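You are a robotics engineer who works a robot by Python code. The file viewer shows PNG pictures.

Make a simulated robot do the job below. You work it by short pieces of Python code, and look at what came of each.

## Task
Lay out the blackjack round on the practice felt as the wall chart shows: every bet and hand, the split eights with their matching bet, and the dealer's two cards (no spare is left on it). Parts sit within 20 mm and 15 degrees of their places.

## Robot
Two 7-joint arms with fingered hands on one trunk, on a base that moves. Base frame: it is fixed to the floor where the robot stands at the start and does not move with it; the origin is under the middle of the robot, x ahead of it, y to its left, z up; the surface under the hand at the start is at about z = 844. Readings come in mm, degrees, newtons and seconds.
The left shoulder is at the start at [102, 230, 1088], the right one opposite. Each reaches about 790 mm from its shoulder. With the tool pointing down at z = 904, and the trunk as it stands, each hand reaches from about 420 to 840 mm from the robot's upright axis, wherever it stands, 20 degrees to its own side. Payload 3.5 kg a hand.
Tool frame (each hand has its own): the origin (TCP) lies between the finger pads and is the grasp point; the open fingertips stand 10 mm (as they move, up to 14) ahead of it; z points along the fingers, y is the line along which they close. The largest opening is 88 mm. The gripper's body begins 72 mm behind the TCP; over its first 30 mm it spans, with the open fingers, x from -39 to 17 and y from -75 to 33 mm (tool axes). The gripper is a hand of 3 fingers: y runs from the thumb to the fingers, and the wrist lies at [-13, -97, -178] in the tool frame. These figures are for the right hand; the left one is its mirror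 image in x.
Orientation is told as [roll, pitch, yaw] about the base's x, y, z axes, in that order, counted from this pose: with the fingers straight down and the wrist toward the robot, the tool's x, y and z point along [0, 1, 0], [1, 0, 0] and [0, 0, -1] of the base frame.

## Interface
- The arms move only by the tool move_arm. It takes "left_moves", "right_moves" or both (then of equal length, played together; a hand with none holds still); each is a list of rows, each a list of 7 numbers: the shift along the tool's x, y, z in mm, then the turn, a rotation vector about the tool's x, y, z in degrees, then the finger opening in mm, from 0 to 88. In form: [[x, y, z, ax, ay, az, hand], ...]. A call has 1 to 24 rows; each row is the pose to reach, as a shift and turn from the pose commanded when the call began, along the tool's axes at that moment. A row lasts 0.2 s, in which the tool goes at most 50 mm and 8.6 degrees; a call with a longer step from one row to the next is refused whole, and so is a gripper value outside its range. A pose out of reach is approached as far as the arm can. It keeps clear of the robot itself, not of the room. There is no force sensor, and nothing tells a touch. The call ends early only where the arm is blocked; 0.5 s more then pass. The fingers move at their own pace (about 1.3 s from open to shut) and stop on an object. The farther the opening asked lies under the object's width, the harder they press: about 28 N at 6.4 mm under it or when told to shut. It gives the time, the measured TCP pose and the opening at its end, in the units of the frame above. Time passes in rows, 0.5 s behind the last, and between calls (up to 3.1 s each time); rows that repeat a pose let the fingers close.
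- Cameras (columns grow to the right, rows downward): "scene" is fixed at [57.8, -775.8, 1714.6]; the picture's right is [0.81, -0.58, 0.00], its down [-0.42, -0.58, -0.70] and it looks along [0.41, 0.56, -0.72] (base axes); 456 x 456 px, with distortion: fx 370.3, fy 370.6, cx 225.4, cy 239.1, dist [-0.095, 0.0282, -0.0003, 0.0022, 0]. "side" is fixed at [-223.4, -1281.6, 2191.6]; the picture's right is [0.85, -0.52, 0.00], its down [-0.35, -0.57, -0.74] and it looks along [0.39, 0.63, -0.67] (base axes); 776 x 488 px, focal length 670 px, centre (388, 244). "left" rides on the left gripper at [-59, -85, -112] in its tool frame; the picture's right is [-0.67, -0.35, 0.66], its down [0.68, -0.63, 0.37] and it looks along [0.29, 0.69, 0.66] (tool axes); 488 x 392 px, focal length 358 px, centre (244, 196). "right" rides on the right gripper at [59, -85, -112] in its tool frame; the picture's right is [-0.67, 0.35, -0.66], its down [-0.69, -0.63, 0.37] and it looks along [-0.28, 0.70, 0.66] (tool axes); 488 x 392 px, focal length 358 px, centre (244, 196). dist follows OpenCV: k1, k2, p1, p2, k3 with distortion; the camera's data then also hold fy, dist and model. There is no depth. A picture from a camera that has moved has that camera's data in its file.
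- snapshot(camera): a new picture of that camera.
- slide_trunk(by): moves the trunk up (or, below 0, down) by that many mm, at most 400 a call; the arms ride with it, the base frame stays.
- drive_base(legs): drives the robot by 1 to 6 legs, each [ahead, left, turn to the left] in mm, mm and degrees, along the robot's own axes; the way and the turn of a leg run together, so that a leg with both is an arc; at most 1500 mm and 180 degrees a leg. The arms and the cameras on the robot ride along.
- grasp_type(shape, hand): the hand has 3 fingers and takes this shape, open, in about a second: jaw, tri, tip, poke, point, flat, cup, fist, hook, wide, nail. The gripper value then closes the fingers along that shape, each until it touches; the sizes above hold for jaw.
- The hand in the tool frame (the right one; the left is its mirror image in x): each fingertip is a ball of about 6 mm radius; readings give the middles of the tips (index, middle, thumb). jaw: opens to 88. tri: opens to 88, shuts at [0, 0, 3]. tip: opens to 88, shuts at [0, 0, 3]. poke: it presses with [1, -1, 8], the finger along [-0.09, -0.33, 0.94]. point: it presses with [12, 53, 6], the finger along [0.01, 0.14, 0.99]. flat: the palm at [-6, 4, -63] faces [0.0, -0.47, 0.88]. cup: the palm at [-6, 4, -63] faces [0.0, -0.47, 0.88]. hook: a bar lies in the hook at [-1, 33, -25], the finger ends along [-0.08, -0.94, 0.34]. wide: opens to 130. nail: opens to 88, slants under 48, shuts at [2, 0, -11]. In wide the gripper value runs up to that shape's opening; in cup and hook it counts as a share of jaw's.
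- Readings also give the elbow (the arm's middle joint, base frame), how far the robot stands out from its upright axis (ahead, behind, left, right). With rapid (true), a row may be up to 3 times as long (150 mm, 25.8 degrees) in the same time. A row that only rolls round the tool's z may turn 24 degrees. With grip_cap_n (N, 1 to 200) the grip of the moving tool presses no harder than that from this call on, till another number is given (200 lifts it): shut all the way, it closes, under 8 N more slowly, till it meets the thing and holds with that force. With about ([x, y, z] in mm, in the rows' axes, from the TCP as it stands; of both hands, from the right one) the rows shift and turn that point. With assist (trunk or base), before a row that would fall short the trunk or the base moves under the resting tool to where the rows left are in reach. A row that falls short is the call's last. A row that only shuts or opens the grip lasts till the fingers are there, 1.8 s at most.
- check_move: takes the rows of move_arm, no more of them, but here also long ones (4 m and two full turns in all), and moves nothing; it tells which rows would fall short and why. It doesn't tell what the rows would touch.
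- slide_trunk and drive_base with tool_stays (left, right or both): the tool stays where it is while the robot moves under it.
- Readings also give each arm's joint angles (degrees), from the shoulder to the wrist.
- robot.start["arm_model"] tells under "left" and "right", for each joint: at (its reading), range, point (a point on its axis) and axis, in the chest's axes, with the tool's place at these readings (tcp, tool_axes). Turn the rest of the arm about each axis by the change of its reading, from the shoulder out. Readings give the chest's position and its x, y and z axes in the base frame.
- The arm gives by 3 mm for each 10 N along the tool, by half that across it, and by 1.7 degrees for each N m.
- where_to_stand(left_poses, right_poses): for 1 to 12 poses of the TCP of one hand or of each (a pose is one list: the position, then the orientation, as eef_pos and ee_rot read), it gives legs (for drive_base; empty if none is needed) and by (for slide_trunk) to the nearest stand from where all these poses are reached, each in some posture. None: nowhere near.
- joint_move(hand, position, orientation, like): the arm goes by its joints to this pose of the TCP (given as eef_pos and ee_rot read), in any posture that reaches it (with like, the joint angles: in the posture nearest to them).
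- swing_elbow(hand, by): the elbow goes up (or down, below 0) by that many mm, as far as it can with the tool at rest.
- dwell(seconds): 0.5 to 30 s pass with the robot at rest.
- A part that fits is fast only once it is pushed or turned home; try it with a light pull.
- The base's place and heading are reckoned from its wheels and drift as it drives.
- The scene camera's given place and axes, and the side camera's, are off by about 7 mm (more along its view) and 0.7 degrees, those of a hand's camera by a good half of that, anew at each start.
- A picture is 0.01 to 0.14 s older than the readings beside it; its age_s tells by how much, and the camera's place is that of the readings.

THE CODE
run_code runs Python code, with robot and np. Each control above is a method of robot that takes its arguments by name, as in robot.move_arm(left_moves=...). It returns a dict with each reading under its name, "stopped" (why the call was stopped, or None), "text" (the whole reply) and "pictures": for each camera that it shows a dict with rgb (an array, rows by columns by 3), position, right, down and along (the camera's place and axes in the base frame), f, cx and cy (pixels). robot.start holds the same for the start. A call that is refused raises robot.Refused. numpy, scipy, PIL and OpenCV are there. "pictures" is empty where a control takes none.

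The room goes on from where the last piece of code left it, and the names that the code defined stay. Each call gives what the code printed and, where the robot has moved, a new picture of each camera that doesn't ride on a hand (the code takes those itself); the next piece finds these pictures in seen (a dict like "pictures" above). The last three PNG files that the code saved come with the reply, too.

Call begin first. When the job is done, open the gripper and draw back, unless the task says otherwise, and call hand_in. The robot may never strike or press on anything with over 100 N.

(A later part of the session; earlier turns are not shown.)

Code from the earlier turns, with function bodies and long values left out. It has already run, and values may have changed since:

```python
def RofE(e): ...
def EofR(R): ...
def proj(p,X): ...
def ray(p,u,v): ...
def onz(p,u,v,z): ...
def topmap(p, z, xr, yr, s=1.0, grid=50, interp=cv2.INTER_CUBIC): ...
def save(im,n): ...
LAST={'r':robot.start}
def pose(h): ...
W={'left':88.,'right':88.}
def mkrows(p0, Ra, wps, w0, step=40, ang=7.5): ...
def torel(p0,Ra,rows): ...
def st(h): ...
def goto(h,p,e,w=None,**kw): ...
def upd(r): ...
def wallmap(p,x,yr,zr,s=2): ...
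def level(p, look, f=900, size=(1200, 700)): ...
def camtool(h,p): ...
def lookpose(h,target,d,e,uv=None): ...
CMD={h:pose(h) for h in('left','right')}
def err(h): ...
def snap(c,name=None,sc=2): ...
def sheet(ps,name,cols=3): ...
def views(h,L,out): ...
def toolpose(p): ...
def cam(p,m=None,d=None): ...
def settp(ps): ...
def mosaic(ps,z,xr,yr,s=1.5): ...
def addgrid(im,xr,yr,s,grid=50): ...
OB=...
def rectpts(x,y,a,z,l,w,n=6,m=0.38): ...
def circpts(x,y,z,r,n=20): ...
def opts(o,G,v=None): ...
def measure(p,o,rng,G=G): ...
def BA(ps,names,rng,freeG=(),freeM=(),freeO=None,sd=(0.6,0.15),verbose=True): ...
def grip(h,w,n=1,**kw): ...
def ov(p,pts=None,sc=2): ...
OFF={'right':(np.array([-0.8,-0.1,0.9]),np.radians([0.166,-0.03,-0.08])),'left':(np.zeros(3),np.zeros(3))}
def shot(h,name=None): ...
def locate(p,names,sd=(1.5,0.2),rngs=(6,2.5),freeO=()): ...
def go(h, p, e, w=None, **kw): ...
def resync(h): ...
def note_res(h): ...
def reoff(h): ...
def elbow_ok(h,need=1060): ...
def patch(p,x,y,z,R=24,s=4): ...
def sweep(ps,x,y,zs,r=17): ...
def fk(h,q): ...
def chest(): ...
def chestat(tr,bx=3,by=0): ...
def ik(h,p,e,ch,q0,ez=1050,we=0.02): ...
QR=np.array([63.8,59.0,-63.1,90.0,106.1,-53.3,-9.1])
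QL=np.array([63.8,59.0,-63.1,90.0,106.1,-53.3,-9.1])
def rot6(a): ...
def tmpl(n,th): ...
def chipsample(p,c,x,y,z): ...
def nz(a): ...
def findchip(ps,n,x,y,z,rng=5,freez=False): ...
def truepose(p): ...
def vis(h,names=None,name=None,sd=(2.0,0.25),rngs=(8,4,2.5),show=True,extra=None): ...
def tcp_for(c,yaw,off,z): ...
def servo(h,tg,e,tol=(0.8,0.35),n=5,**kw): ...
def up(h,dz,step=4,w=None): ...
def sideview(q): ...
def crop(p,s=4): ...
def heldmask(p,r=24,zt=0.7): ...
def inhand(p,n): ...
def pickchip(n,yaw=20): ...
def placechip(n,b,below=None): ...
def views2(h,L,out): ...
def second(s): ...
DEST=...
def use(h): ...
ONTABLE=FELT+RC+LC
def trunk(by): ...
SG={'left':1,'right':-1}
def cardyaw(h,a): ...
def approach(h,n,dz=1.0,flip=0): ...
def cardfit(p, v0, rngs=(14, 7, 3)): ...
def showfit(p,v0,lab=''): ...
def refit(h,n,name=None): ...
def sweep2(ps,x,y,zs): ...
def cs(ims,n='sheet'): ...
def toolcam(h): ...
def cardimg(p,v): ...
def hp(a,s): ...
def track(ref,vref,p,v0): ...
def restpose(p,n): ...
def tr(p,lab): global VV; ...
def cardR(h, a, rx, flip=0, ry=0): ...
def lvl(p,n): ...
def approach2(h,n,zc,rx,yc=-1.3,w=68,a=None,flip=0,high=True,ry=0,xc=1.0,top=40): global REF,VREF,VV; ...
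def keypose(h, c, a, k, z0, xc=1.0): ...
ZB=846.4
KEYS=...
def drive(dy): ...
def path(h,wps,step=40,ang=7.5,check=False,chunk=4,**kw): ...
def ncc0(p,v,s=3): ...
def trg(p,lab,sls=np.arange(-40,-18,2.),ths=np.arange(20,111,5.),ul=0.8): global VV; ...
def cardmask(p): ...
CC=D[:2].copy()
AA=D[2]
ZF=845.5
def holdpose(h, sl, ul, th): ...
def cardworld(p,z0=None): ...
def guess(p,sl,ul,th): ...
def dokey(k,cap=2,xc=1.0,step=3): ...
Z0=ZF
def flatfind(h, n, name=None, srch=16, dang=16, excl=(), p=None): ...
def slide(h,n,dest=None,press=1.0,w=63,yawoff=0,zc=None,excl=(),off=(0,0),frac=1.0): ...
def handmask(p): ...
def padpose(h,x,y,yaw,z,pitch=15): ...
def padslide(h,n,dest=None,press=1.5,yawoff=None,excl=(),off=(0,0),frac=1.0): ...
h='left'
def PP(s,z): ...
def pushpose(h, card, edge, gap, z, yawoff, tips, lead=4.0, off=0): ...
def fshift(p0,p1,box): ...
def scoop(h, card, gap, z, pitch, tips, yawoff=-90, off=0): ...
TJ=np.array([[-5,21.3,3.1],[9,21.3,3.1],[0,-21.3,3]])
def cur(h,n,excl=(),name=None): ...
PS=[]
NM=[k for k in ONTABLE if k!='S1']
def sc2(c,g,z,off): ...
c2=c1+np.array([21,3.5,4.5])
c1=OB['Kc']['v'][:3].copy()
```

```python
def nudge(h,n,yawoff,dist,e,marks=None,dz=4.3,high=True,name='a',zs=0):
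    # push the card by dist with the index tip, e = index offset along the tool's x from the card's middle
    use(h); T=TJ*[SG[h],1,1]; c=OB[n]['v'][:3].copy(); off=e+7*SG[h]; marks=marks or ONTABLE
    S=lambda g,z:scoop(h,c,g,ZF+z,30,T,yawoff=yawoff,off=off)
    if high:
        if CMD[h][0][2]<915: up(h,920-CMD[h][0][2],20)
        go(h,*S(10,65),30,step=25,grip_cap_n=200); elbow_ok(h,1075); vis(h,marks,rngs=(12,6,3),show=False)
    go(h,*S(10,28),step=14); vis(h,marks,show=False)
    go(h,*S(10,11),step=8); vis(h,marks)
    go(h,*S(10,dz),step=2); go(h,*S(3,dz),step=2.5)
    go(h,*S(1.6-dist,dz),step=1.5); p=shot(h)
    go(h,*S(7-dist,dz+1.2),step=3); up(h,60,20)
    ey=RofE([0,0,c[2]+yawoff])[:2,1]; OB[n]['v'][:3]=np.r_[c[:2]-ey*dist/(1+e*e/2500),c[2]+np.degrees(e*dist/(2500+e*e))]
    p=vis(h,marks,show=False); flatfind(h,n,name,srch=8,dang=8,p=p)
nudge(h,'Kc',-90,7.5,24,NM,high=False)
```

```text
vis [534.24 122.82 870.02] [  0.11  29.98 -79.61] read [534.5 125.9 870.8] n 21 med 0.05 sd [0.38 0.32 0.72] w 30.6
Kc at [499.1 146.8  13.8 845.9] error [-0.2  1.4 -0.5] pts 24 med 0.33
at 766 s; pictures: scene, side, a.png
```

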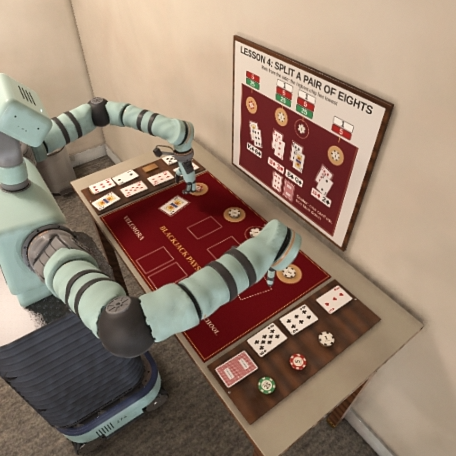

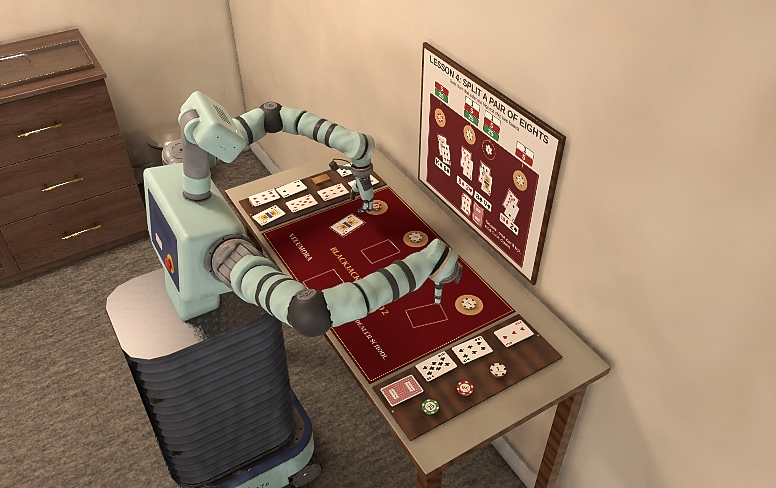

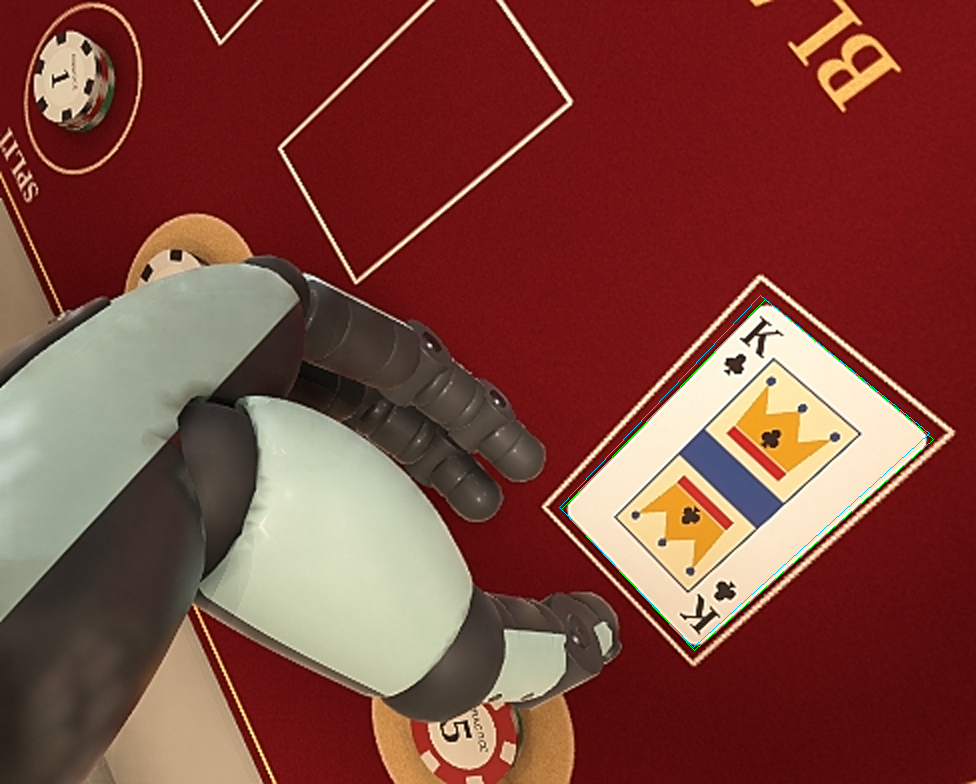

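```python
print(KEYS, QL, QR)
ONTABLE=[k for k in ONTABLE if k!='S1']+['Kc']
def poses_pick(h,n):
    x,y,a,z=OB[n]['v']; out=[]
    for k in(KEYS[0],KEYS[-1]):
        t,R,w=keypose(h,np.array([x,y]),a,k,ZB); out.append((t,EofR(R)))
    return out
def poses_put(h,n):
    x,y,a=DEST[n]; out=[]
    for k in((-31.5,18,-12.5,14),(-33,4.7,-12,7.5),(-32,4.7,37,8.5)):
        t,R,w=keypose(h,np.array([x,y]),a,k,ZF); out.append((t,EofR(R)))
    return out
def table(h,ps,trs,bys):
    q0=QL if h=='left' else QR
    for tr_ in trs:
        s=''
        for by in bys:
            rs=[ik(h,t,e,chestat(tr_,3,by),np.array(q0,float)) for t,e in ps]
            s+=' %5d:%4.0f/q4 %3d-%3d/e%4d |'%(by,max(r[0] for r in rs),min(r[1][3] for r in rs),max(r[1][3] for r in rs),min(r[2][2] for r in rs))
        print('  tr',tr_,s)
for n in('8d','10d','2s','Qs','6h'):
    print(n,'pick'); table('left',poses_pick('left',n),(0,50,100),(0,75,150,225,300))
    print(n,'put'); table('left',poses_put('left',n),(0,50),(-300,-200,-100,0,100))
```

```text
[(-35.5, 7.2, 35, 6.8), (-34, 7.3, 30.5, 6.9), (-33.5, 7.5, 27, 7.2), (-33, 7.7, 23.5, 15), (-33, 7.8, 19.5, 19), (-32.5, 8.2, 14, 19), (-32.5, 8.2, 8, 19), (-32.5, 8.3, 2, 19), (-32, 8.5, -2.5, 19), (-31, 12, -7, 19), (-30, 16, -11.5, 19.5), (-28.5, 19.5, -16.5, 19.5)] [ 63.8  59.  -63.1  90.  106.1 -53.3  -9.1] [ 63.8  59.  -63.1  90.  106.1 -53.3  -9.1]
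8d pick
  tr 0      0:   0/q4 109-112/e1058 |    75:   0/q4 118-119/e1062 |   150:   0/q4 122-122/e1049 |   225:   0/q4 122-122/e1049 |   300:   0/q4 117-119/e1049 |
  tr 50      0:   0/q4 104-106/e1122 |    75:   0/q4 111-112/e1102 |   150:   0/q4 115-115/e1059 |   225:   0/q4 114-115/e1050 |   300:   0/q4 109-112/e1053 |
  tr 100      0:   0/q4  95- 97/e1146 |    75:   0/q4 102-103/e1128 |   150:   0/q4 105-106/e1101 |   225:   0/q4 104-106/e1083 |   300:   0/q4 100-103/e1104 |
8d put
  tr 0   -300:   0/q4  83- 91/e1049 |  -200:   0/q4  93- 96/e1049 |  -100:   0/q4  95- 96/e1049 |     0:   0/q4  88- 92/e1049 |   100:   0/q4  72- 82/e1049 |
  tr 50   -300:   0/q4  73- 83/e1049 |  -200:   0/q4  83- 89/e1063 |  -100:   0/q4  86- 87/e1049 |     0:   0/q4  79- 83/e1053 |   100:   0/q4  63- 72/e1060 |
10d pick
  tr 0      0:   0/q4  40- 43/e1048 |    75:   0/q4  53- 53/e1048 |   150:   0/q4  57- 58/e1048 |   225:   0/q4  55- 57/e1049 |   300:   0/q4  47- 52/e1049 |
  tr 50      0:   4/q4  15- 15/e1081 |    75:   0/q4  35- 35/e1070 |   150:   0/q4  40- 42/e1064 |   225:   0/q4  37- 42/e1070 |   300:   0/q4  20- 33/e1078 |
  tr 100      0:  25/q4  15- 15/e1112 |    75:  14/q4  15- 15/e1111 |   150:  10/q4  15- 15/e1111 |   225:  13/q4  15- 15/e1112 |   300:  22/q4  15- 15/e1112 |
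10d put
  tr 0   -300:   0/q4  90- 90/e1049 |  -200:   0/q4  76- 80/e1049 |  -100:   0/q4  51- 62/e1049 |     0:  23/q4  15- 15/e1049 |   100:  80/q4  16- 21/e1049 |
  tr 50   -300:   0/q4  80- 82/e1049 |  -200:   0/q4  67- 70/e1064 |  -100:   0/q4  37- 48/e1082 |     0:  37/q4  15- 15/e1076 |   100:  95/q4  19- 23/e1078 |
2s pick
  tr 0      0:   0/q4  96- 99/e1057 |    75:   0/q4 108-111/e1057 |   150:   0/q4 117-119/e1054 |   225:   0/q4 123-123/e1049 |   300:   0/q4 123-124/e1049 |
  tr 50      0:   0/q4  91- 94/e1134 |    75:   0/q4 103-105/e1120 |   150:   0/q4 111-112/e1104 |   225:   0/q4 115-116/e1063 |   300:   0/q4 115-117/e1049 |
  tr 100      0:   0/q4  82- 85/e1157 |    75:   0/q4  94- 96/e1146 |   150:   0/q4 102-103/e1134 |   225:   0/q4 106-107/e1105 |   300:   0/q4 105-107/e1085 |
2s put
  tr 0   -300:   0/q4  98- 99/e1049 |  -200:   0/q4  84- 88/e1049 |  -100:   0/q4  60- 70/e1049 |     0:  14/q4  15- 34/e1050 |   100:  75/q4  21- 25/e1053 |
  tr 50   -300:   0/q4  89- 91/e1049 |  -200:   0/q4  76- 79/e1069 |  -100:   0/q4  49- 59/e1071 |     0:  28/q4  15- 18/e1076 |   100:  90/q4  24- 28/e1081 |
Qs pick
  tr 0      0:   0/q4 132-135/e1049 |    75:   2/q4 139-139/e1146 |   150:  33/q4 139-139/e 824 |   225:  34/q4 139-139/e 795 |   300:  16/q4 139-139/e 790 |
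  tr 50      0:   0/q4 130-132/e1203 |    75:   0/q4 138-138/e1076 |   150:  10/q4 139-139/e 869 |   225:  10/q4 139-139/e 824 |   300:   0/q4 136-139/e1041 |
  tr 100      0:   0/q4 123-124/e1205 |    75:   0/q4 131-131/e1166 |   150:   0/q4 134-135/e1110 |   225:   0/q4 132-135/e1068 |   300:   0/q4 127-131/e1061 |
Qs put
  tr 0   -300:   0/q4 102-104/e1049 |  -200:   0/q4 101-103/e1048 |  -100:   0/q4  91- 97/e1049 |     0:   0/q4  73- 84/e1049 |   100:   0/q4  40- 62/e1063 |
  tr 50   -300:   0/q4  93- 97/e1049 |  -200:   0/q4  93- 94/e1049 |  -100:   0/q4  83- 88/e1060 |     0:   0/q4  64- 75/e1083 |   100:   1/q4  15- 50/e1080 |
6h pick
  tr 0      0:   0/q4 113-118/e1146 |    75:   0/q4 126-129/e1177 |   150:   0/q4 132-135/e1050 |   225:   3/q4 139-139/e 943 |   300:   5/q4 139-139/e 864 |
  tr 50      0:   0/q4 107-112/e1200 |    75:   0/q4 120-122/e1177 |   150:   0/q4 129-130/e1126 |   225:   0/q4 134-134/e1052 |   300:   0/q4 134-135/e1050 |
  tr 100      0:   0/q4 100-103/e1198 |    75:   0/q4 112-114/e1187 |   150:   0/q4 121-122/e1161 |   225:   0/q4 125-126/e1115 |   300:   0/q4 125-126/e1078 |
6h put
  tr 0   -300:   0/q4 127-138/e1100 |  -200:  12/q4 139-139/e 845 |  -100:   6/q4 139-139/e 777 |     0:   0/q4 130-137/e1049 |   100:   0/q4 112-123/e1049 |
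  tr 50   -300:   0/q4 125-134/e1143 |  -200:   0/q4 133-138/e1050 |  -100:   0/q4 135-135/e1049 |     0:   0/q4 124-129/e1045 |   100:   0/q4 107-116/e1106 |
at 766 s; pictures: none, as the robot has not moved
```

```python
def poses_pick(h,n):
    x,y,a,z=OB[n]['v']; out=[]
    for k in(KEYS[0],KEYS[8],KEYS[-1]):
        t,R,w=keypose(h,np.array([x,y]),a,k,ZB); out.append((t,EofR(R)))
    return out
print(poses_pick('left','8d'))
for n in('8d','10d','2s','Qs','6h'):
    print(n,'pick'); table('left',poses_pick('left',n),(0,50,100),(0,75,150,225,300))
for n in('6c','3h','8c','fd'):
    print(n,'pick'); table('right',poses_pick('right',n),(-30,0,50,100),(-100,-200,-275,-350,-425))
    print(n,'put'); table('right',poses_put('right',n),(0,50,100),(-200,-100,0,100,200))
```

```text
[(array([418.68466598, 305.70653988, 855.99768868]), array([  0.        ,   0.32507895, -90.40149064])), (array([418.81016453, 323.61584835, 862.73359671]), array([-2.54444375e-14, -1.95922819e+01, -9.04014906e+01])), (array([418.8406812 , 327.97073835, 868.5       ]), array([  0.        ,   0.        , -90.40149064]))]
8d pick
  tr 0      0:   0/q4 100-112/e 989 |    75:   0/q4 111-119/e1049 |   150:   0/q4 118-122/e1049 |   225:   0/q4 121-122/e1049 |   300:   0/q4 117-120/e1049 |
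  tr 50      0:   0/q4  92-106/e1048 |    75:   0/q4 103-112/e1058 |   150:   0/q4 109-115/e1049 |   225:   0/q4 112-115/e1049 |   300:   0/q4 109-112/e1049 |
  tr 100      0:   0/q4  82- 97/e1087 |    75:   0/q4  93-103/e1115 |   150:   0/q4  99-106/e1085 |   225:   0/q4 101-106/e1063 |   300:   0/q4 100-103/e1056 |
10d pick
  tr 0      0:   0/q4  19- 43/e1023 |    75:   0/q4  45- 53/e1012 |   150:   0/q4  55- 58/e1023 |   225:   0/q4  55- 58/e1035 |   300:   0/q4  47- 56/e1043 |
  tr 50      0:  19/q4  15- 15/e1060 |    75:   2/q4  15- 35/e1058 |   150:   0/q4  34- 42/e1049 |   225:   0/q4  37- 42/e1049 |   300:   0/q4  20- 36/e1049 |
  tr 100      0:  42/q4  15- 15/e1094 |    75:  27/q4  15- 15/e1091 |   150:  17/q4  15- 15/e1089 |   225:  13/q4  15- 15/e1089 |   300:  22/q4  15- 15/e1090 |
2s pick
  tr 0      0:   4/q4  87- 99/e 922 |    75:   0/q4 100-111/e1001 |   150:   0/q4 111-119/e1049 |   225:   0/q4 119-123/e1049 |   300:   0/q4 123-124/e1049 |
  tr 50      0:   0/q4  78- 94/e1009 |    75:   0/q4  92-105/e1052 |   150:   0/q4 103-112/e1064 |   225:   0/q4 110-116/e1049 |   300:   0/q4 114-117/e1049 |
  tr 100      0:   0/q4  66- 85/e1059 |    75:   0/q4  82- 96/e1087 |   150:   0/q4  93-103/e1117 |   225:   0/q4 100-107/e1091 |   300:   0/q4 103-107/e1067 |
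Qs pick
  tr 0      0:   0/q4 124-135/e1049 |    75:   2/q4 136-139/e1050 |   150:  33/q4 139-139/e 824 |   225:  34/q4 139-139/e 789 |   300:  27/q4 139-139/e 769 |
  tr 50      0:   0/q4 118-132/e1110 |    75:   0/q4 130-138/e1076 |   150:  10/q4 138-139/e 869 |   225:  10/q4 139-139/e 824 |   300:   1/q4 136-139/e 947 |
  tr 100      0:   0/q4 110-124/e1146 |    75:   0/q4 122-131/e1159 |   150:   0/q4 129-135/e1110 |   225:   0/q4 131-135/e1068 |   300:   0/q4 127-131/e1049 |
6h pick
  tr 0      0:  24/q4 106-118/e 948 |    75:   0/q4 114-129/e 976 |   150:   0/q4 125-135/e1049 |   225:   3/q4 134-139/e 943 |   300:   5/q4 139-139/e 864 |
  tr 50      0:   4/q4  94-112/e 975 |    75:   0/q4 107-122/e1067 |   150:   0/q4 119-130/e1111 |   225:   0/q4 127-134/e1052 |   300:   0/q4 131-135/e1049 |
  tr 100      0:   0/q4  84-103/e1064 |    75:   0/q4  99-114/e1112 |   150:   0/q4 110-122/e1147 |   225:   0/q4 117-126/e1115 |   300:   0/q4 121-126/e1078 |
6c pick
  tr -30   -100:   0/q4  70- 84/e 929 |  -200:   0/q4  88- 96/e 988 |  -275:   0/q4  97-100/e1029 |  -350:   0/q4 101-102/e1048 |  -425:   0/q4  98-102/e1049 |
  tr 0   -100:   0/q4  65- 79/e 971 |  -200:   0/q4  83- 92/e1014 |  -275:   0/q4  92- 96/e1047 |  -350:   0/q4  96- 98/e1049 |  -425:   0/q4  94- 97/e1049 |
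  tr 50   -100:   0/q4  52- 70/e1023 |  -200:   0/q4  73- 83/e1048 |  -275:   0/q4  82- 88/e1050 |  -350:   0/q4  86- 89/e1049 |  -425:   0/q4  85- 87/e1049 |
  tr 100   -100:   0/q4  28- 57/e1072 |  -200:   0/q4  58- 71/e1073 |  -275:   0/q4  68- 77/e1082 |  -350:   0/q4  73- 78/e1063 |  -425:   0/q4  73- 76/e1072 |
6c put
  tr 0   -200:  24/q4  15- 16/e1049 |  -100:   0/q4  53- 64/e1048 |     0:   0/q4  79- 84/e1049 |   100:   0/q4  94- 95/e1049 |   200:   0/q4 100-103/e1049 |
  tr 50   -200:  39/q4  15- 19/e1076 |  -100:   0/q4  39- 52/e1074 |     0:   0/q4  71- 74/e1079 |   100:   0/q4  86- 87/e1049 |   200:   0/q4  90- 95/e1049 |
  tr 100   -200:  57/q4  15- 21/e1105 |  -100:   6/q4  15- 27/e1101 |     0:   0/q4  57- 60/e1102 |   100:   0/q4  73- 76/e1101 |   200:   0/q4  78- 85/e1086 |
3h pick
  tr -30   -100:  26/q4  15- 15/e1014 |  -200:   0/q4  28- 47/e 995 |  -275:   0/q4  47- 54/e 991 |  -350:   0/q4  54- 56/e1002 |  -425:   0/q4  53- 56/e1014 |
  tr 0   -100:  36/q4  15- 15/e1034 |  -200:   6/q4  15- 37/e1030 |  -275:   0/q4  35- 46/e1014 |  -350:   0/q4  45- 49/e1020 |  -425:   0/q4  44- 47/e1028 |
  tr 50   -100:  55/q4  15- 15/e1067 |  -200:  26/q4  15- 15/e1062 |  -275:  12/q4  15- 17/e1060 |  -350:   3/q4  15- 28/e1059 |  -425:   2/q4  15- 22/e1060 |
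  tr 100   -100:  76/q4  15- 15/e1102 |  -200:  50/q4  15- 15/e1096 |  -275:  36/q4  15- 15/e1093 |  -350:  28/q4  15- 15/e1092 |  -425:  27/q4  15- 15/e1092 |
3h put
  tr 0   -200:   0/q4  69- 81/e1049 |  -100:   0/q4  88- 95/e1049 |     0:   0/q4 100-102/e1049 |   100:   0/q4 103-104/e1049 |   200:   0/q4  97-102/e1049 |
  tr 50   -200:   0/q4  59- 71/e1081 |  -100:   0/q4  80- 86/e1064 |     0:   0/q4  92- 93/e1049 |   100:   0/q4  94- 97/e1049 |   200:   0/q4  88- 95/e1065 |
  tr 100   -200:   0/q4  44- 57/e1114 |  -100:   0/q4  69- 74/e1104 |     0:   0/q4  81- 82/e1090 |   100:   0/q4  82- 87/e1090 |   200:   0/q4  76- 85/e1110 |
8c pick
  tr -30   -100:  16/q4  98-107/e 901 |  -200:   0/q4 110-120/e 989 |  -275:   0/q4 119-125/e1048 |  -350:   0/q4 124-126/e1049 |  -425:   0/q4 122-125/e1049 |
  tr 0   -100:   5/q4  92-104/e 923 |  -200:   0/q4 107-116/e1028 |  -275:   0/q4 115-121/e1049 |  -350:   0/q4 120-122/e1049 |  -425:   0/q4 119-121/e1049 |
  tr 50   -100:   0/q4  82- 99/e1013 |  -200:   0/q4  99-110/e1074 |  -275:   0/q4 107-114/e1049 |  -350:   0/q4 111-115/e1049 |  -425:   0/q4 111-113/e1049 |
  tr 100   -100:   0/q4  71- 89/e1064 |  -200:   0/q4  89-100/e1103 |  -275:   0/q4  96-105/e1099 |  -350:   0/q4 100-106/e1070 |  -425:   0/q4 100-104/e1058 |
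8c put
  tr 0   -200:   0/q4  80- 87/e1049 |  -100:   0/q4  92- 94/e1049 |     0:   0/q4  95- 96/e1049 |   100:   0/q4  89- 94/e1049 |   200:   0/q4  75- 86/e1040 |
  tr 50   -200:   0/q4  71- 77/e1060 |  -100:   0/q4  83- 85/e1049 |     0:   0/q4  85- 88/e1049 |   100:   0/q4  79- 87/e1061 |   200:   0/q4  65- 78/e1057 |
  tr 100   -200:   0/q4  58- 63/e1109 |  -100:   0/q4  71- 72/e1100 |     0:   0/q4  73- 78/e1090 |   100:   0/q4  66- 76/e1105 |   200:   0/q4  49- 66/e1103 |
fd pick
  tr -30   -100:  30/q4 117-123/e 937 |  -200:   0/q4 128-137/e 998 |  -275:  23/q4 137-139/e 964 |  -350:  31/q4 139-139/e 790 |  -425:  29/q4 139-139/e 751 |
  tr 0   -100:  21/q4 114-125/e1044 |  -200:   0/q4 124-138/e1049 |  -275:  13/q4 135-139/e 938 |  -350:  21/q4 139-139/e 799 |  -425:  15/q4 139-139/e 767 |
  tr 50   -100:   0/q4 101-119/e1021 |  -200:   0/q4 118-132/e1113 |  -275:   0/q4 129-137/e1050 |  -350:   1/q4 135-139/e1007 |  -425:   0/q4 137-139/e1049 |
  tr 100   -100:   0/q4  92-111/e1090 |  -200:   0/q4 110-124/e1145 |  -275:   0/q4 120-129/e1142 |  -350:   0/q4 125-131/e1092 |  -425:   0/q4 126-130/e1058 |
fd put
  tr 0   -200:   0/q4 124-132/e1040 |  -100:   2/q4 137-139/e 879 |     0:  10/q4 139-139/e 817 |   100:   4/q4 133-139/e 988 |   200:   0/q4 123-132/e1144 |
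  tr 50   -200:   0/q4 118-125/e1064 |  -100:   0/q4 131-133/e1049 |     0:   0/q4 135-138/e1049 |   100:   0/q4 129-136/e1114 |   200:   0/q4 114-127/e1165 |
  tr 100   -200:   0/q4 110-115/e1095 |  -100:   0/q4 122-123/e1059 |     0:   0/q4 125-129/e1089 |   100:   0/q4 120-128/e1151 |   200:   0/q4 108-120/e1189 |
at 766 s; pictures: none, as the robot has not moved
```

```python
def prep(hh,n):
    global h,CC,AA,Z0
    h=hh; use(h); x,y,a,z=OB[n]['v']
    if CMD[h][0][2]<935: up(h,940-CMD[h][0][2],25)
    R=cardR(h,a,-0.2,0,0); go(h,[x,y,945],R,68,step=35,grip_cap_n=200); elbow_ok(h,1075); vis(h,rngs=(20,12,6,3),sd=(4,.5))
    go(h,[x,y,900],R,step=20); vis(h,show=False); refit(h,n)
    x,y,a,z=OB[n]['v']; p=approach2(h,n,-0.6,-0.2,yc=0,w=68,xc=1,a=a,high=False,top=30)
    CC=np.array([x,y]); AA=a; Z0=ZB; save(ov(p),'a'); return p
p=prep('left','8d'); print(LAST['r']['left_joint angles'],LAST['r']['left_elbow'])
t,R,w=keypose(h,CC,AA,KEYS[8],Z0); print(path(h,[(t-OFF[h][0],R,68)],check=True)['text'][:300])
```

```text
vis [420.99 305.64 945.04] [  0.17   0.33 -90.43] read [420.2 309.1 945.4] n 45 med 0.04 sd [0.23 0.14 0.61] w 69.5
8d was [ 4.197e+02  3.059e+02 -4.000e-01  8.568e+02] now [419.7 305.8 856.8] -0.3 tilt 0.2 41 0.03
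rest pose in tool [ 1.32 -0.25 -0.81 -0.21 -0.05  0.25] cardfit [ 1.29 -0.23 -0.9  -0.07 -0.14  0.46] elbow 1105.1
[54.7, 81.2, -57.9, 112.7, 130.1, -61.9, -42.4] [210.5, 583.0, 1105.1]
every row is in reach
left fingertips at the last pose, as now bent (base frame): [[413.0, 289.0, 871.0], [427.0, 289.0, 872.0], [419.0, 365.0, 845.0]]
at 775 s; pictures: scene, side, a.png
```

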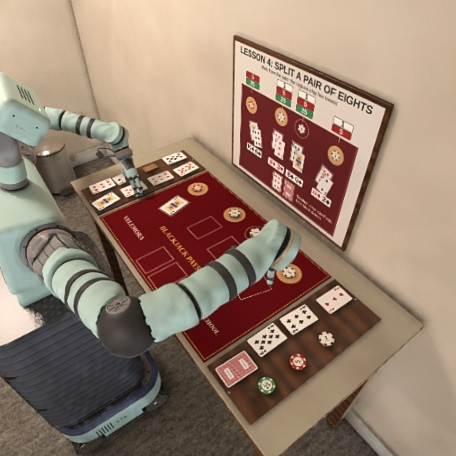

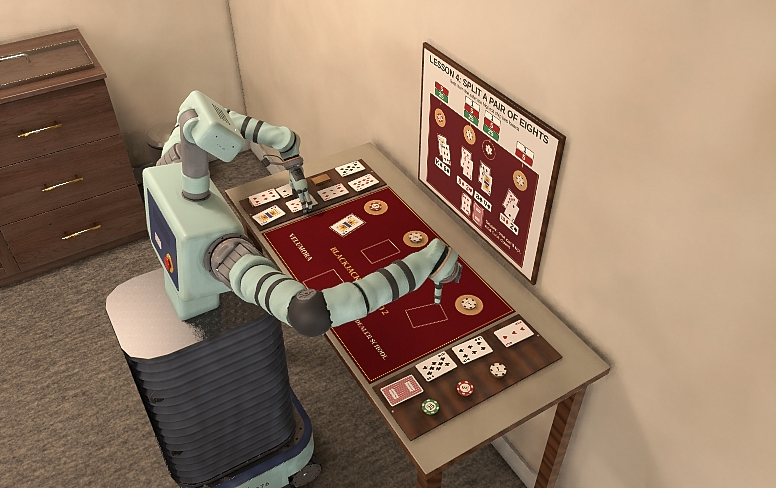

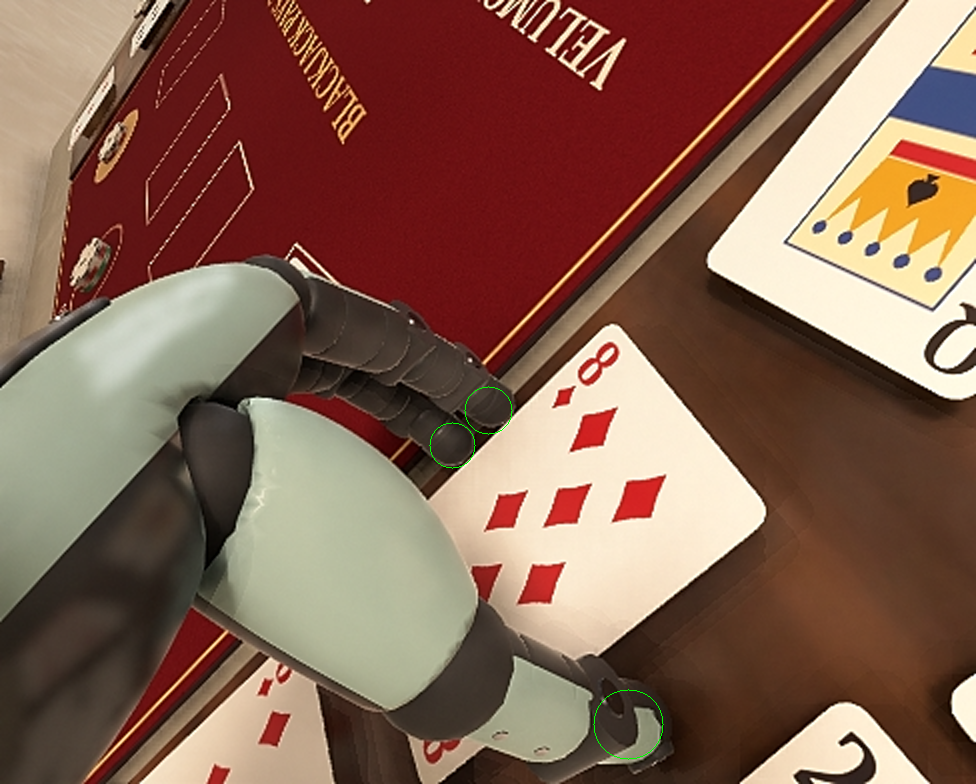

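```python
def crop(p): return p['rgb'][110:392,150:450]
def flip1():
    global PS
    PS=[]
    for i,k in enumerate(KEYS[:9]):
        dokey(k,cap=2)
        if i>=2: PS.append(shot(h))
        if i==4: c=trg(PS[-1],'k4',ths=np.arange(0,61,5.),ul=4)
    c=trg(PS[-1],'k8'); sheet([crop(q) for q in PS],'sheet',4); save(ov(PS[-1]),'a'); print(LAST['r'][h+'_elbow']); return c
flip1()
```

```text
k4 v [-16.3 -20.6 -33.3  28.7  -3.6  -3.2] ncc 0.312 w 48.0
   world: low edge [-61.3  52.5] high edge [-6.6 36.1] tilt -16.7 along -17.3 thumb [-35.    8.1] fingers [23.4 19.1] [24.6 19.6]
k8 v [-19.2 -15.6 -25.2 -13.6  44.2 -30.8] ncc 0.309 w 39.4
   world: low edge [-59.8  16.2] high edge [-22.   53.5] tilt 40.7 along -20.2 thumb [-38.6   6.5] fingers [ 8.5 22.1] [ 8.8 22.4]
[179.5, 589.3, 1084.8]
at 783 s; pictures: scene, side, sheet.png, a.png
```

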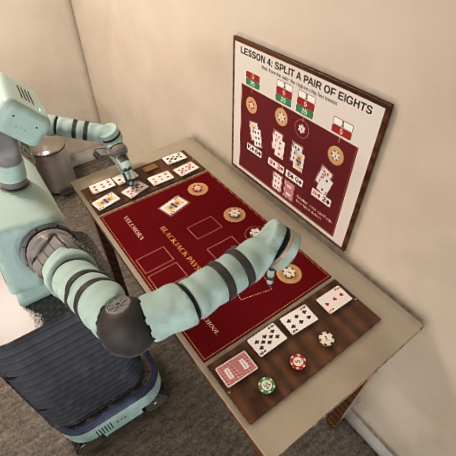

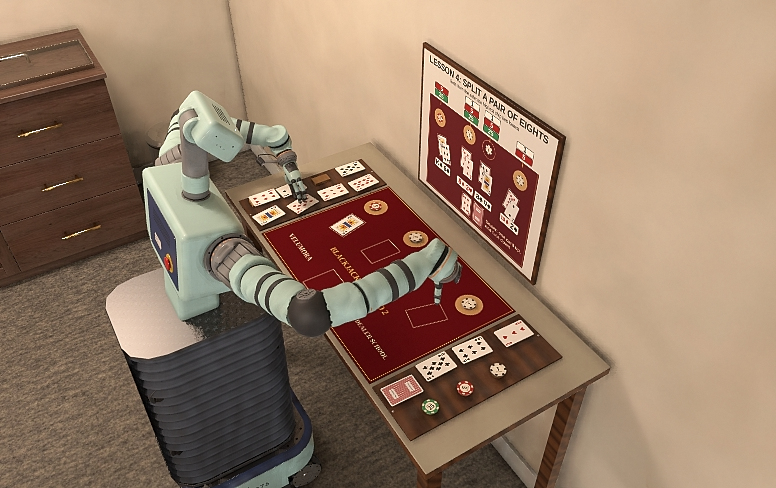

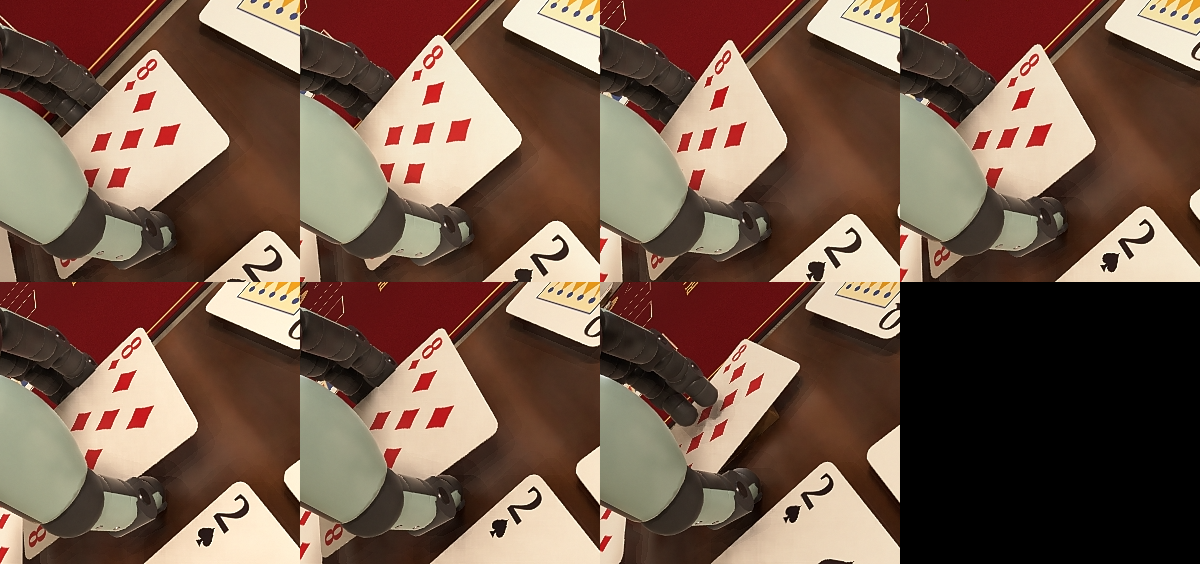

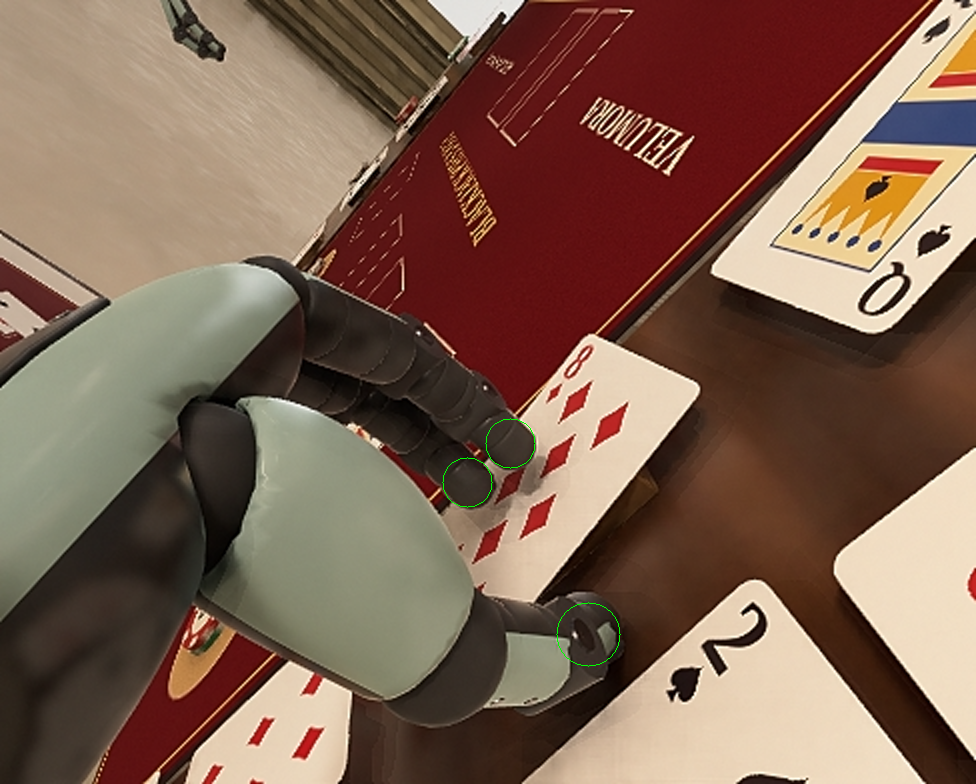

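```python
p=shot(h,'b'); print(p['w'],p['tips'])
for i,q in enumerate(PS): print(i+2,q['w'],round(keypose(h,CC,AA,KEYS[i+2],Z0)[2],1))
t,R=CMD[h]; path(h,[(t+[0,4,14],R,W[h])],step=3)
R=cardR(h,AA,-0.2,0,0); go(h,[CC[0],CC[1]-8,900],R,68,step=12,grip_cap_n=200)
vis(h,[k for k in ONTABLE if k!='8d']); OB['8d']['v'][1]-=8; refit(h,'8d','a')
```

```text
39.4 [[ -5.7  26.6   3.4]
 [  9.2  27.    3.2]
 [ -1.5 -23.    2.3]]
2 57.9 48.5
3 52.4 45.0
4 48.0 41.7
5 44.6 35.7
6 43.3 29.9
7 43.3 24.1
8 39.4 19.3
vis [420.   298.73 898.21] [ 9.000e-02  3.800e-01 -9.034e+01] read [420.8 304.  898.2] n 27 med 0.03 sd [0.16 0.53 1.05] w 67.8
8d was [ 4.197e+02  2.978e+02 -3.000e-01  8.568e+02] now [422.  300.6 855. ] 15.5 tilt 0.6 39 0.03
at 788 s; pictures: scene, side, b.png, a.png
```

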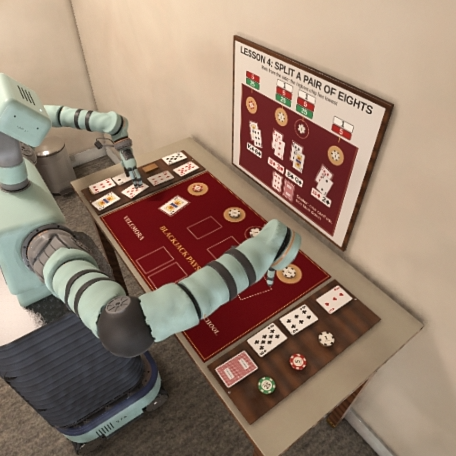

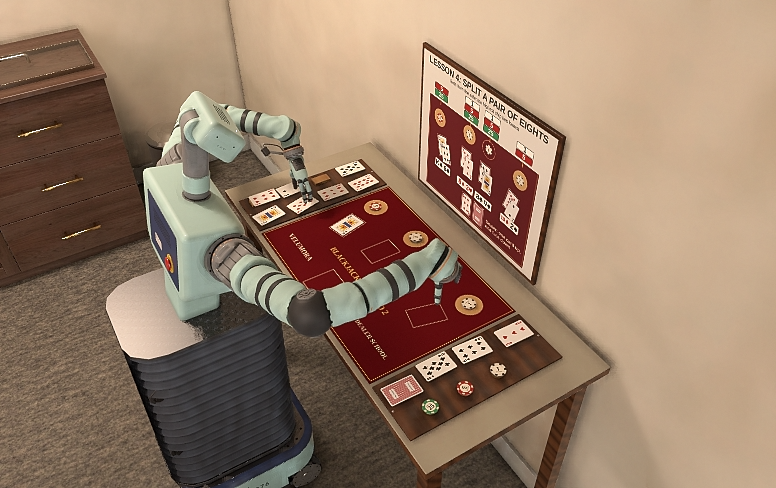

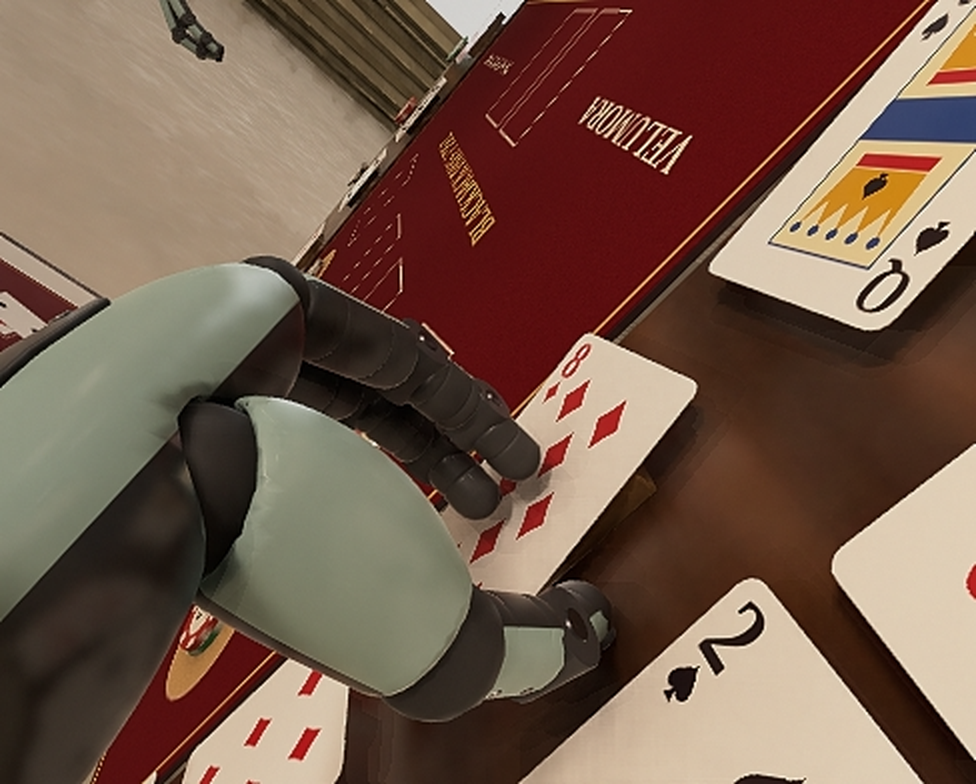

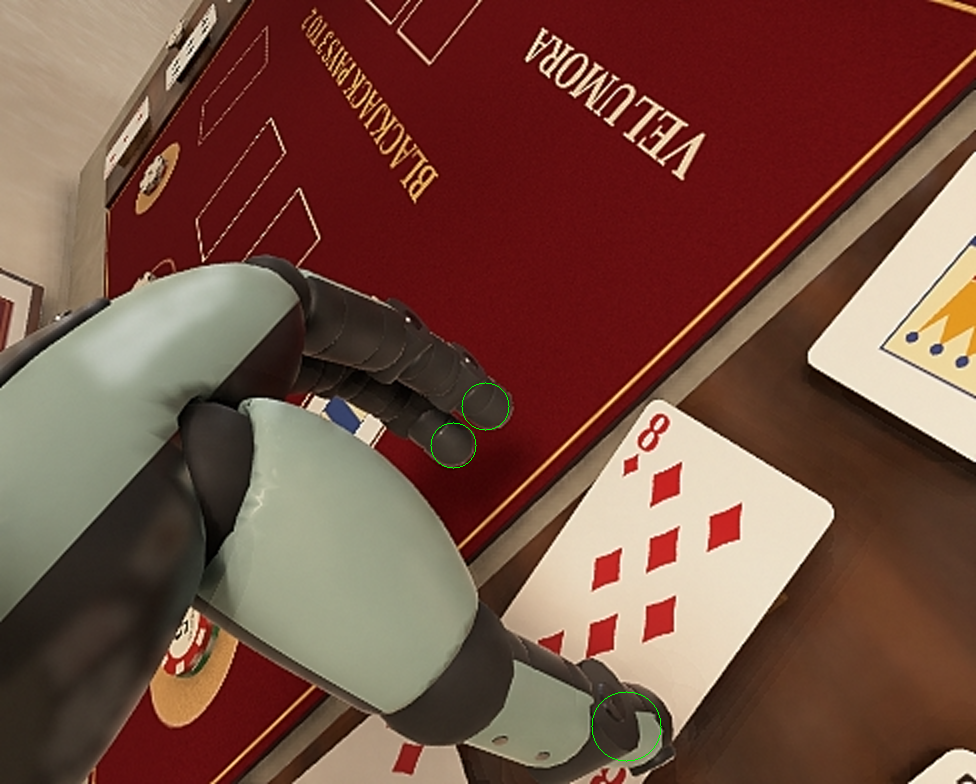

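```python
def settle(tol=1.3,n=6,dt=0.6):
    w0=LAST['r'][h+'_width']
    for i in range(n):
        if abs(w0-W[h])<tol: break
        upd(robot.dwell(seconds=dt)); w1=LAST['r'][h+'_width']
        if abs(w1-w0)<0.3 and i>0: w0=w1; break
        w0=w1
    return w0
def square(n,blk):
    x,y,a,z=OB[n]['v']; marks=[k for k in ONTABLE if k!=n]
    R=cardR(h,(a+blk[2])/2,0,0,0); tg=np.array([x,y,z+2.4])
    go(h,tg+[0,0,30],R,74,step=16,grip_cap_n=200); vis(h,marks+[n],show=False)
    go(h,tg+[0,0,13],R,step=10); vis(h,marks+[n],show=False)
    go(h,tg+[0,0,3],R,step=6); vis(h,marks+[n],show=False)
    go(h,tg,R,step=3); vis(h,marks+[n])
    grip(h,63,2); 
    R=cardR(h,blk[2],0,0,0); tg=np.array([blk[0],blk[1],z+2.4]); go(h,tg,R,step=1.5,ang=2)
    grip(h,58,1,grip_cap_n=2); print(settle()); p=shot(h)
    grip(h,68,2,grip_cap_n=200); OB[n]['v'][:3]=blk; refit(h,n,'a'); return p
p=square('8d',(419.7,305.8,-0.4)); save(ov(p),'b')
```

```text
vis [422.19 300.85 859.54] [-7.000e-02  7.000e-02 -8.245e+01] read [421.7 305.3 859.3] n 27 med 0.07 sd [0.06 0.27 0.46] w 73.4
57.6
8d was [ 4.197e+02  3.058e+02 -4.000e-01  8.568e+02] now [420.9 305.9 856.7] 6.0 tilt 0.6 28 0.02
at 795 s; pictures: scene, side, a.png, b.png
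```

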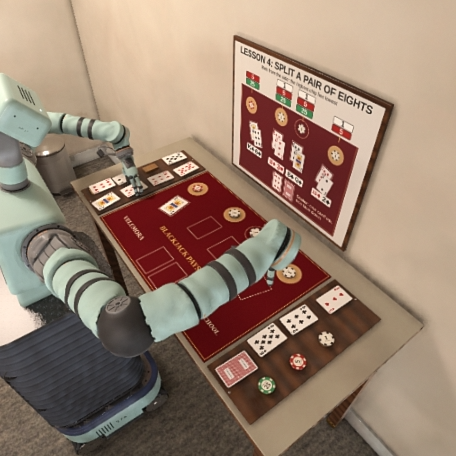

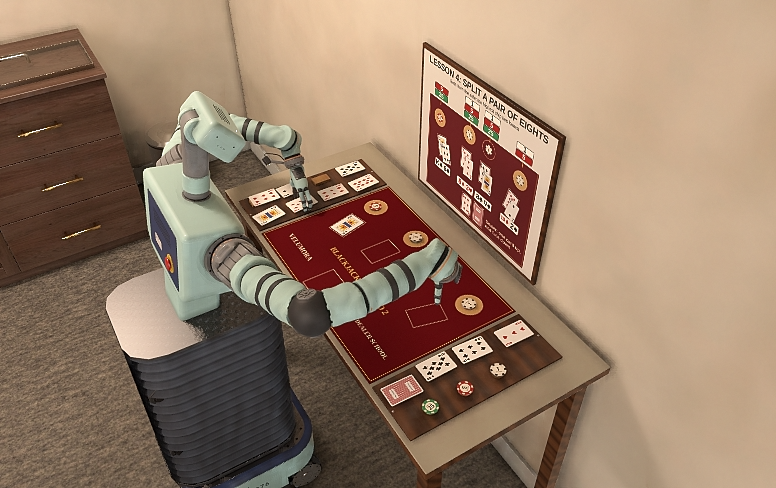

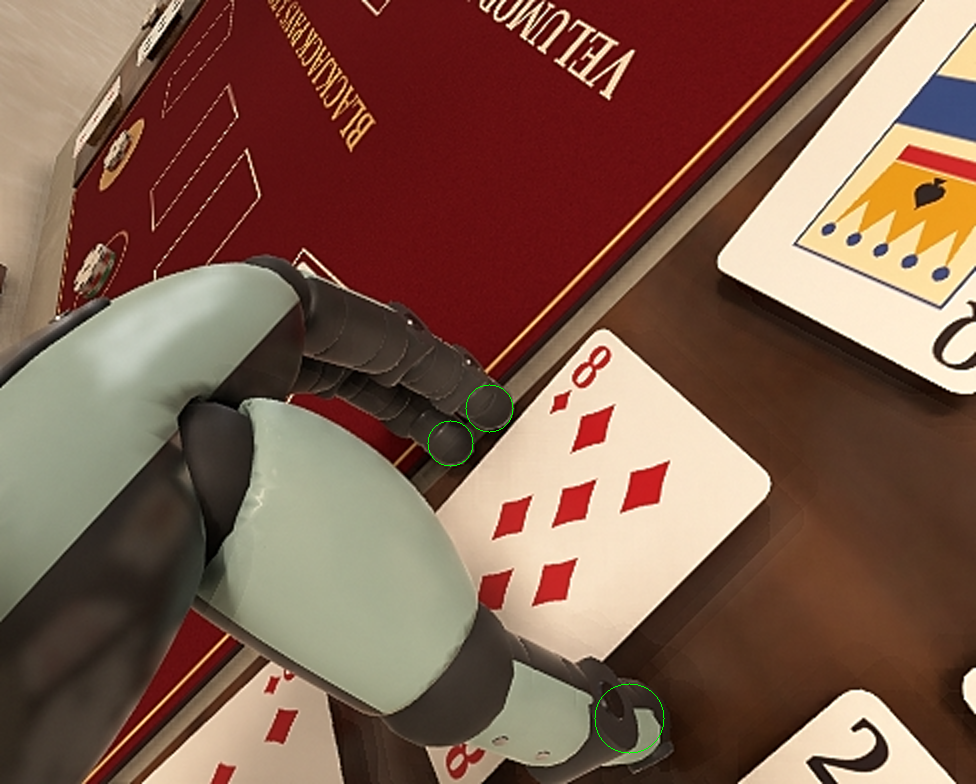

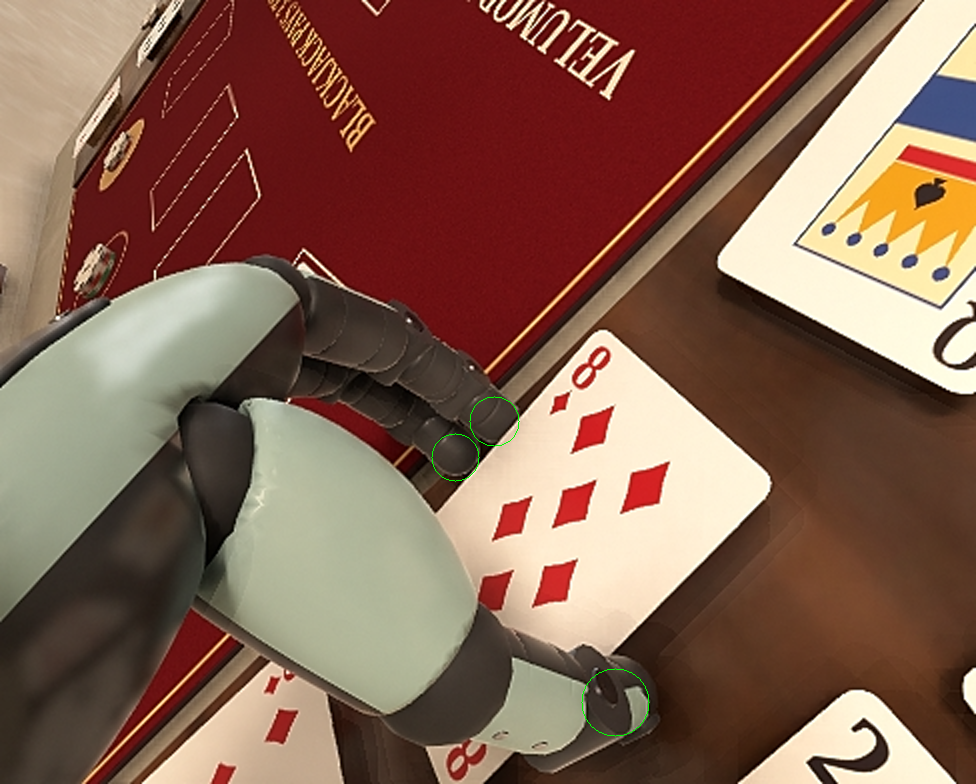

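```python
R=cardR(h,-5.5,0,0,0); tg=np.array([420.5,305.8,856.8+2.4]); go(h,tg,R,step=1.5,ang=3)
grip(h,62,2); grip(h,57.5,1,grip_cap_n=2); print(settle()); grip(h,68,2,grip_cap_n=200)
OB['8d']['v'][2]=1; refit(h,'8d')
x,y,a,z=OB['8d']['v']; up(h,10,5); p=approach2(h,'8d',-0.6,-0.2,yc=0,w=68,xc=1,a=-0.4,high=False,top=14)
CC=np.array([x,305.8]); AA=-0.4; Z0=ZB; save(ov(p),'a')
```

```text
57.1
8d was [420.9 305.9   1.  856.8] now [420.4 305.5 857.2] 0.1 tilt 0.5 29 0.03
rest pose in tool [ 1.33  0.38 -0.37 -0.15  0.06 -0.47] cardfit [ 1.32  0.39 -0.48 -0.13  0.15 -0.34] elbow 1085.5
at 802 s; pictures: scene, side, a.png
```

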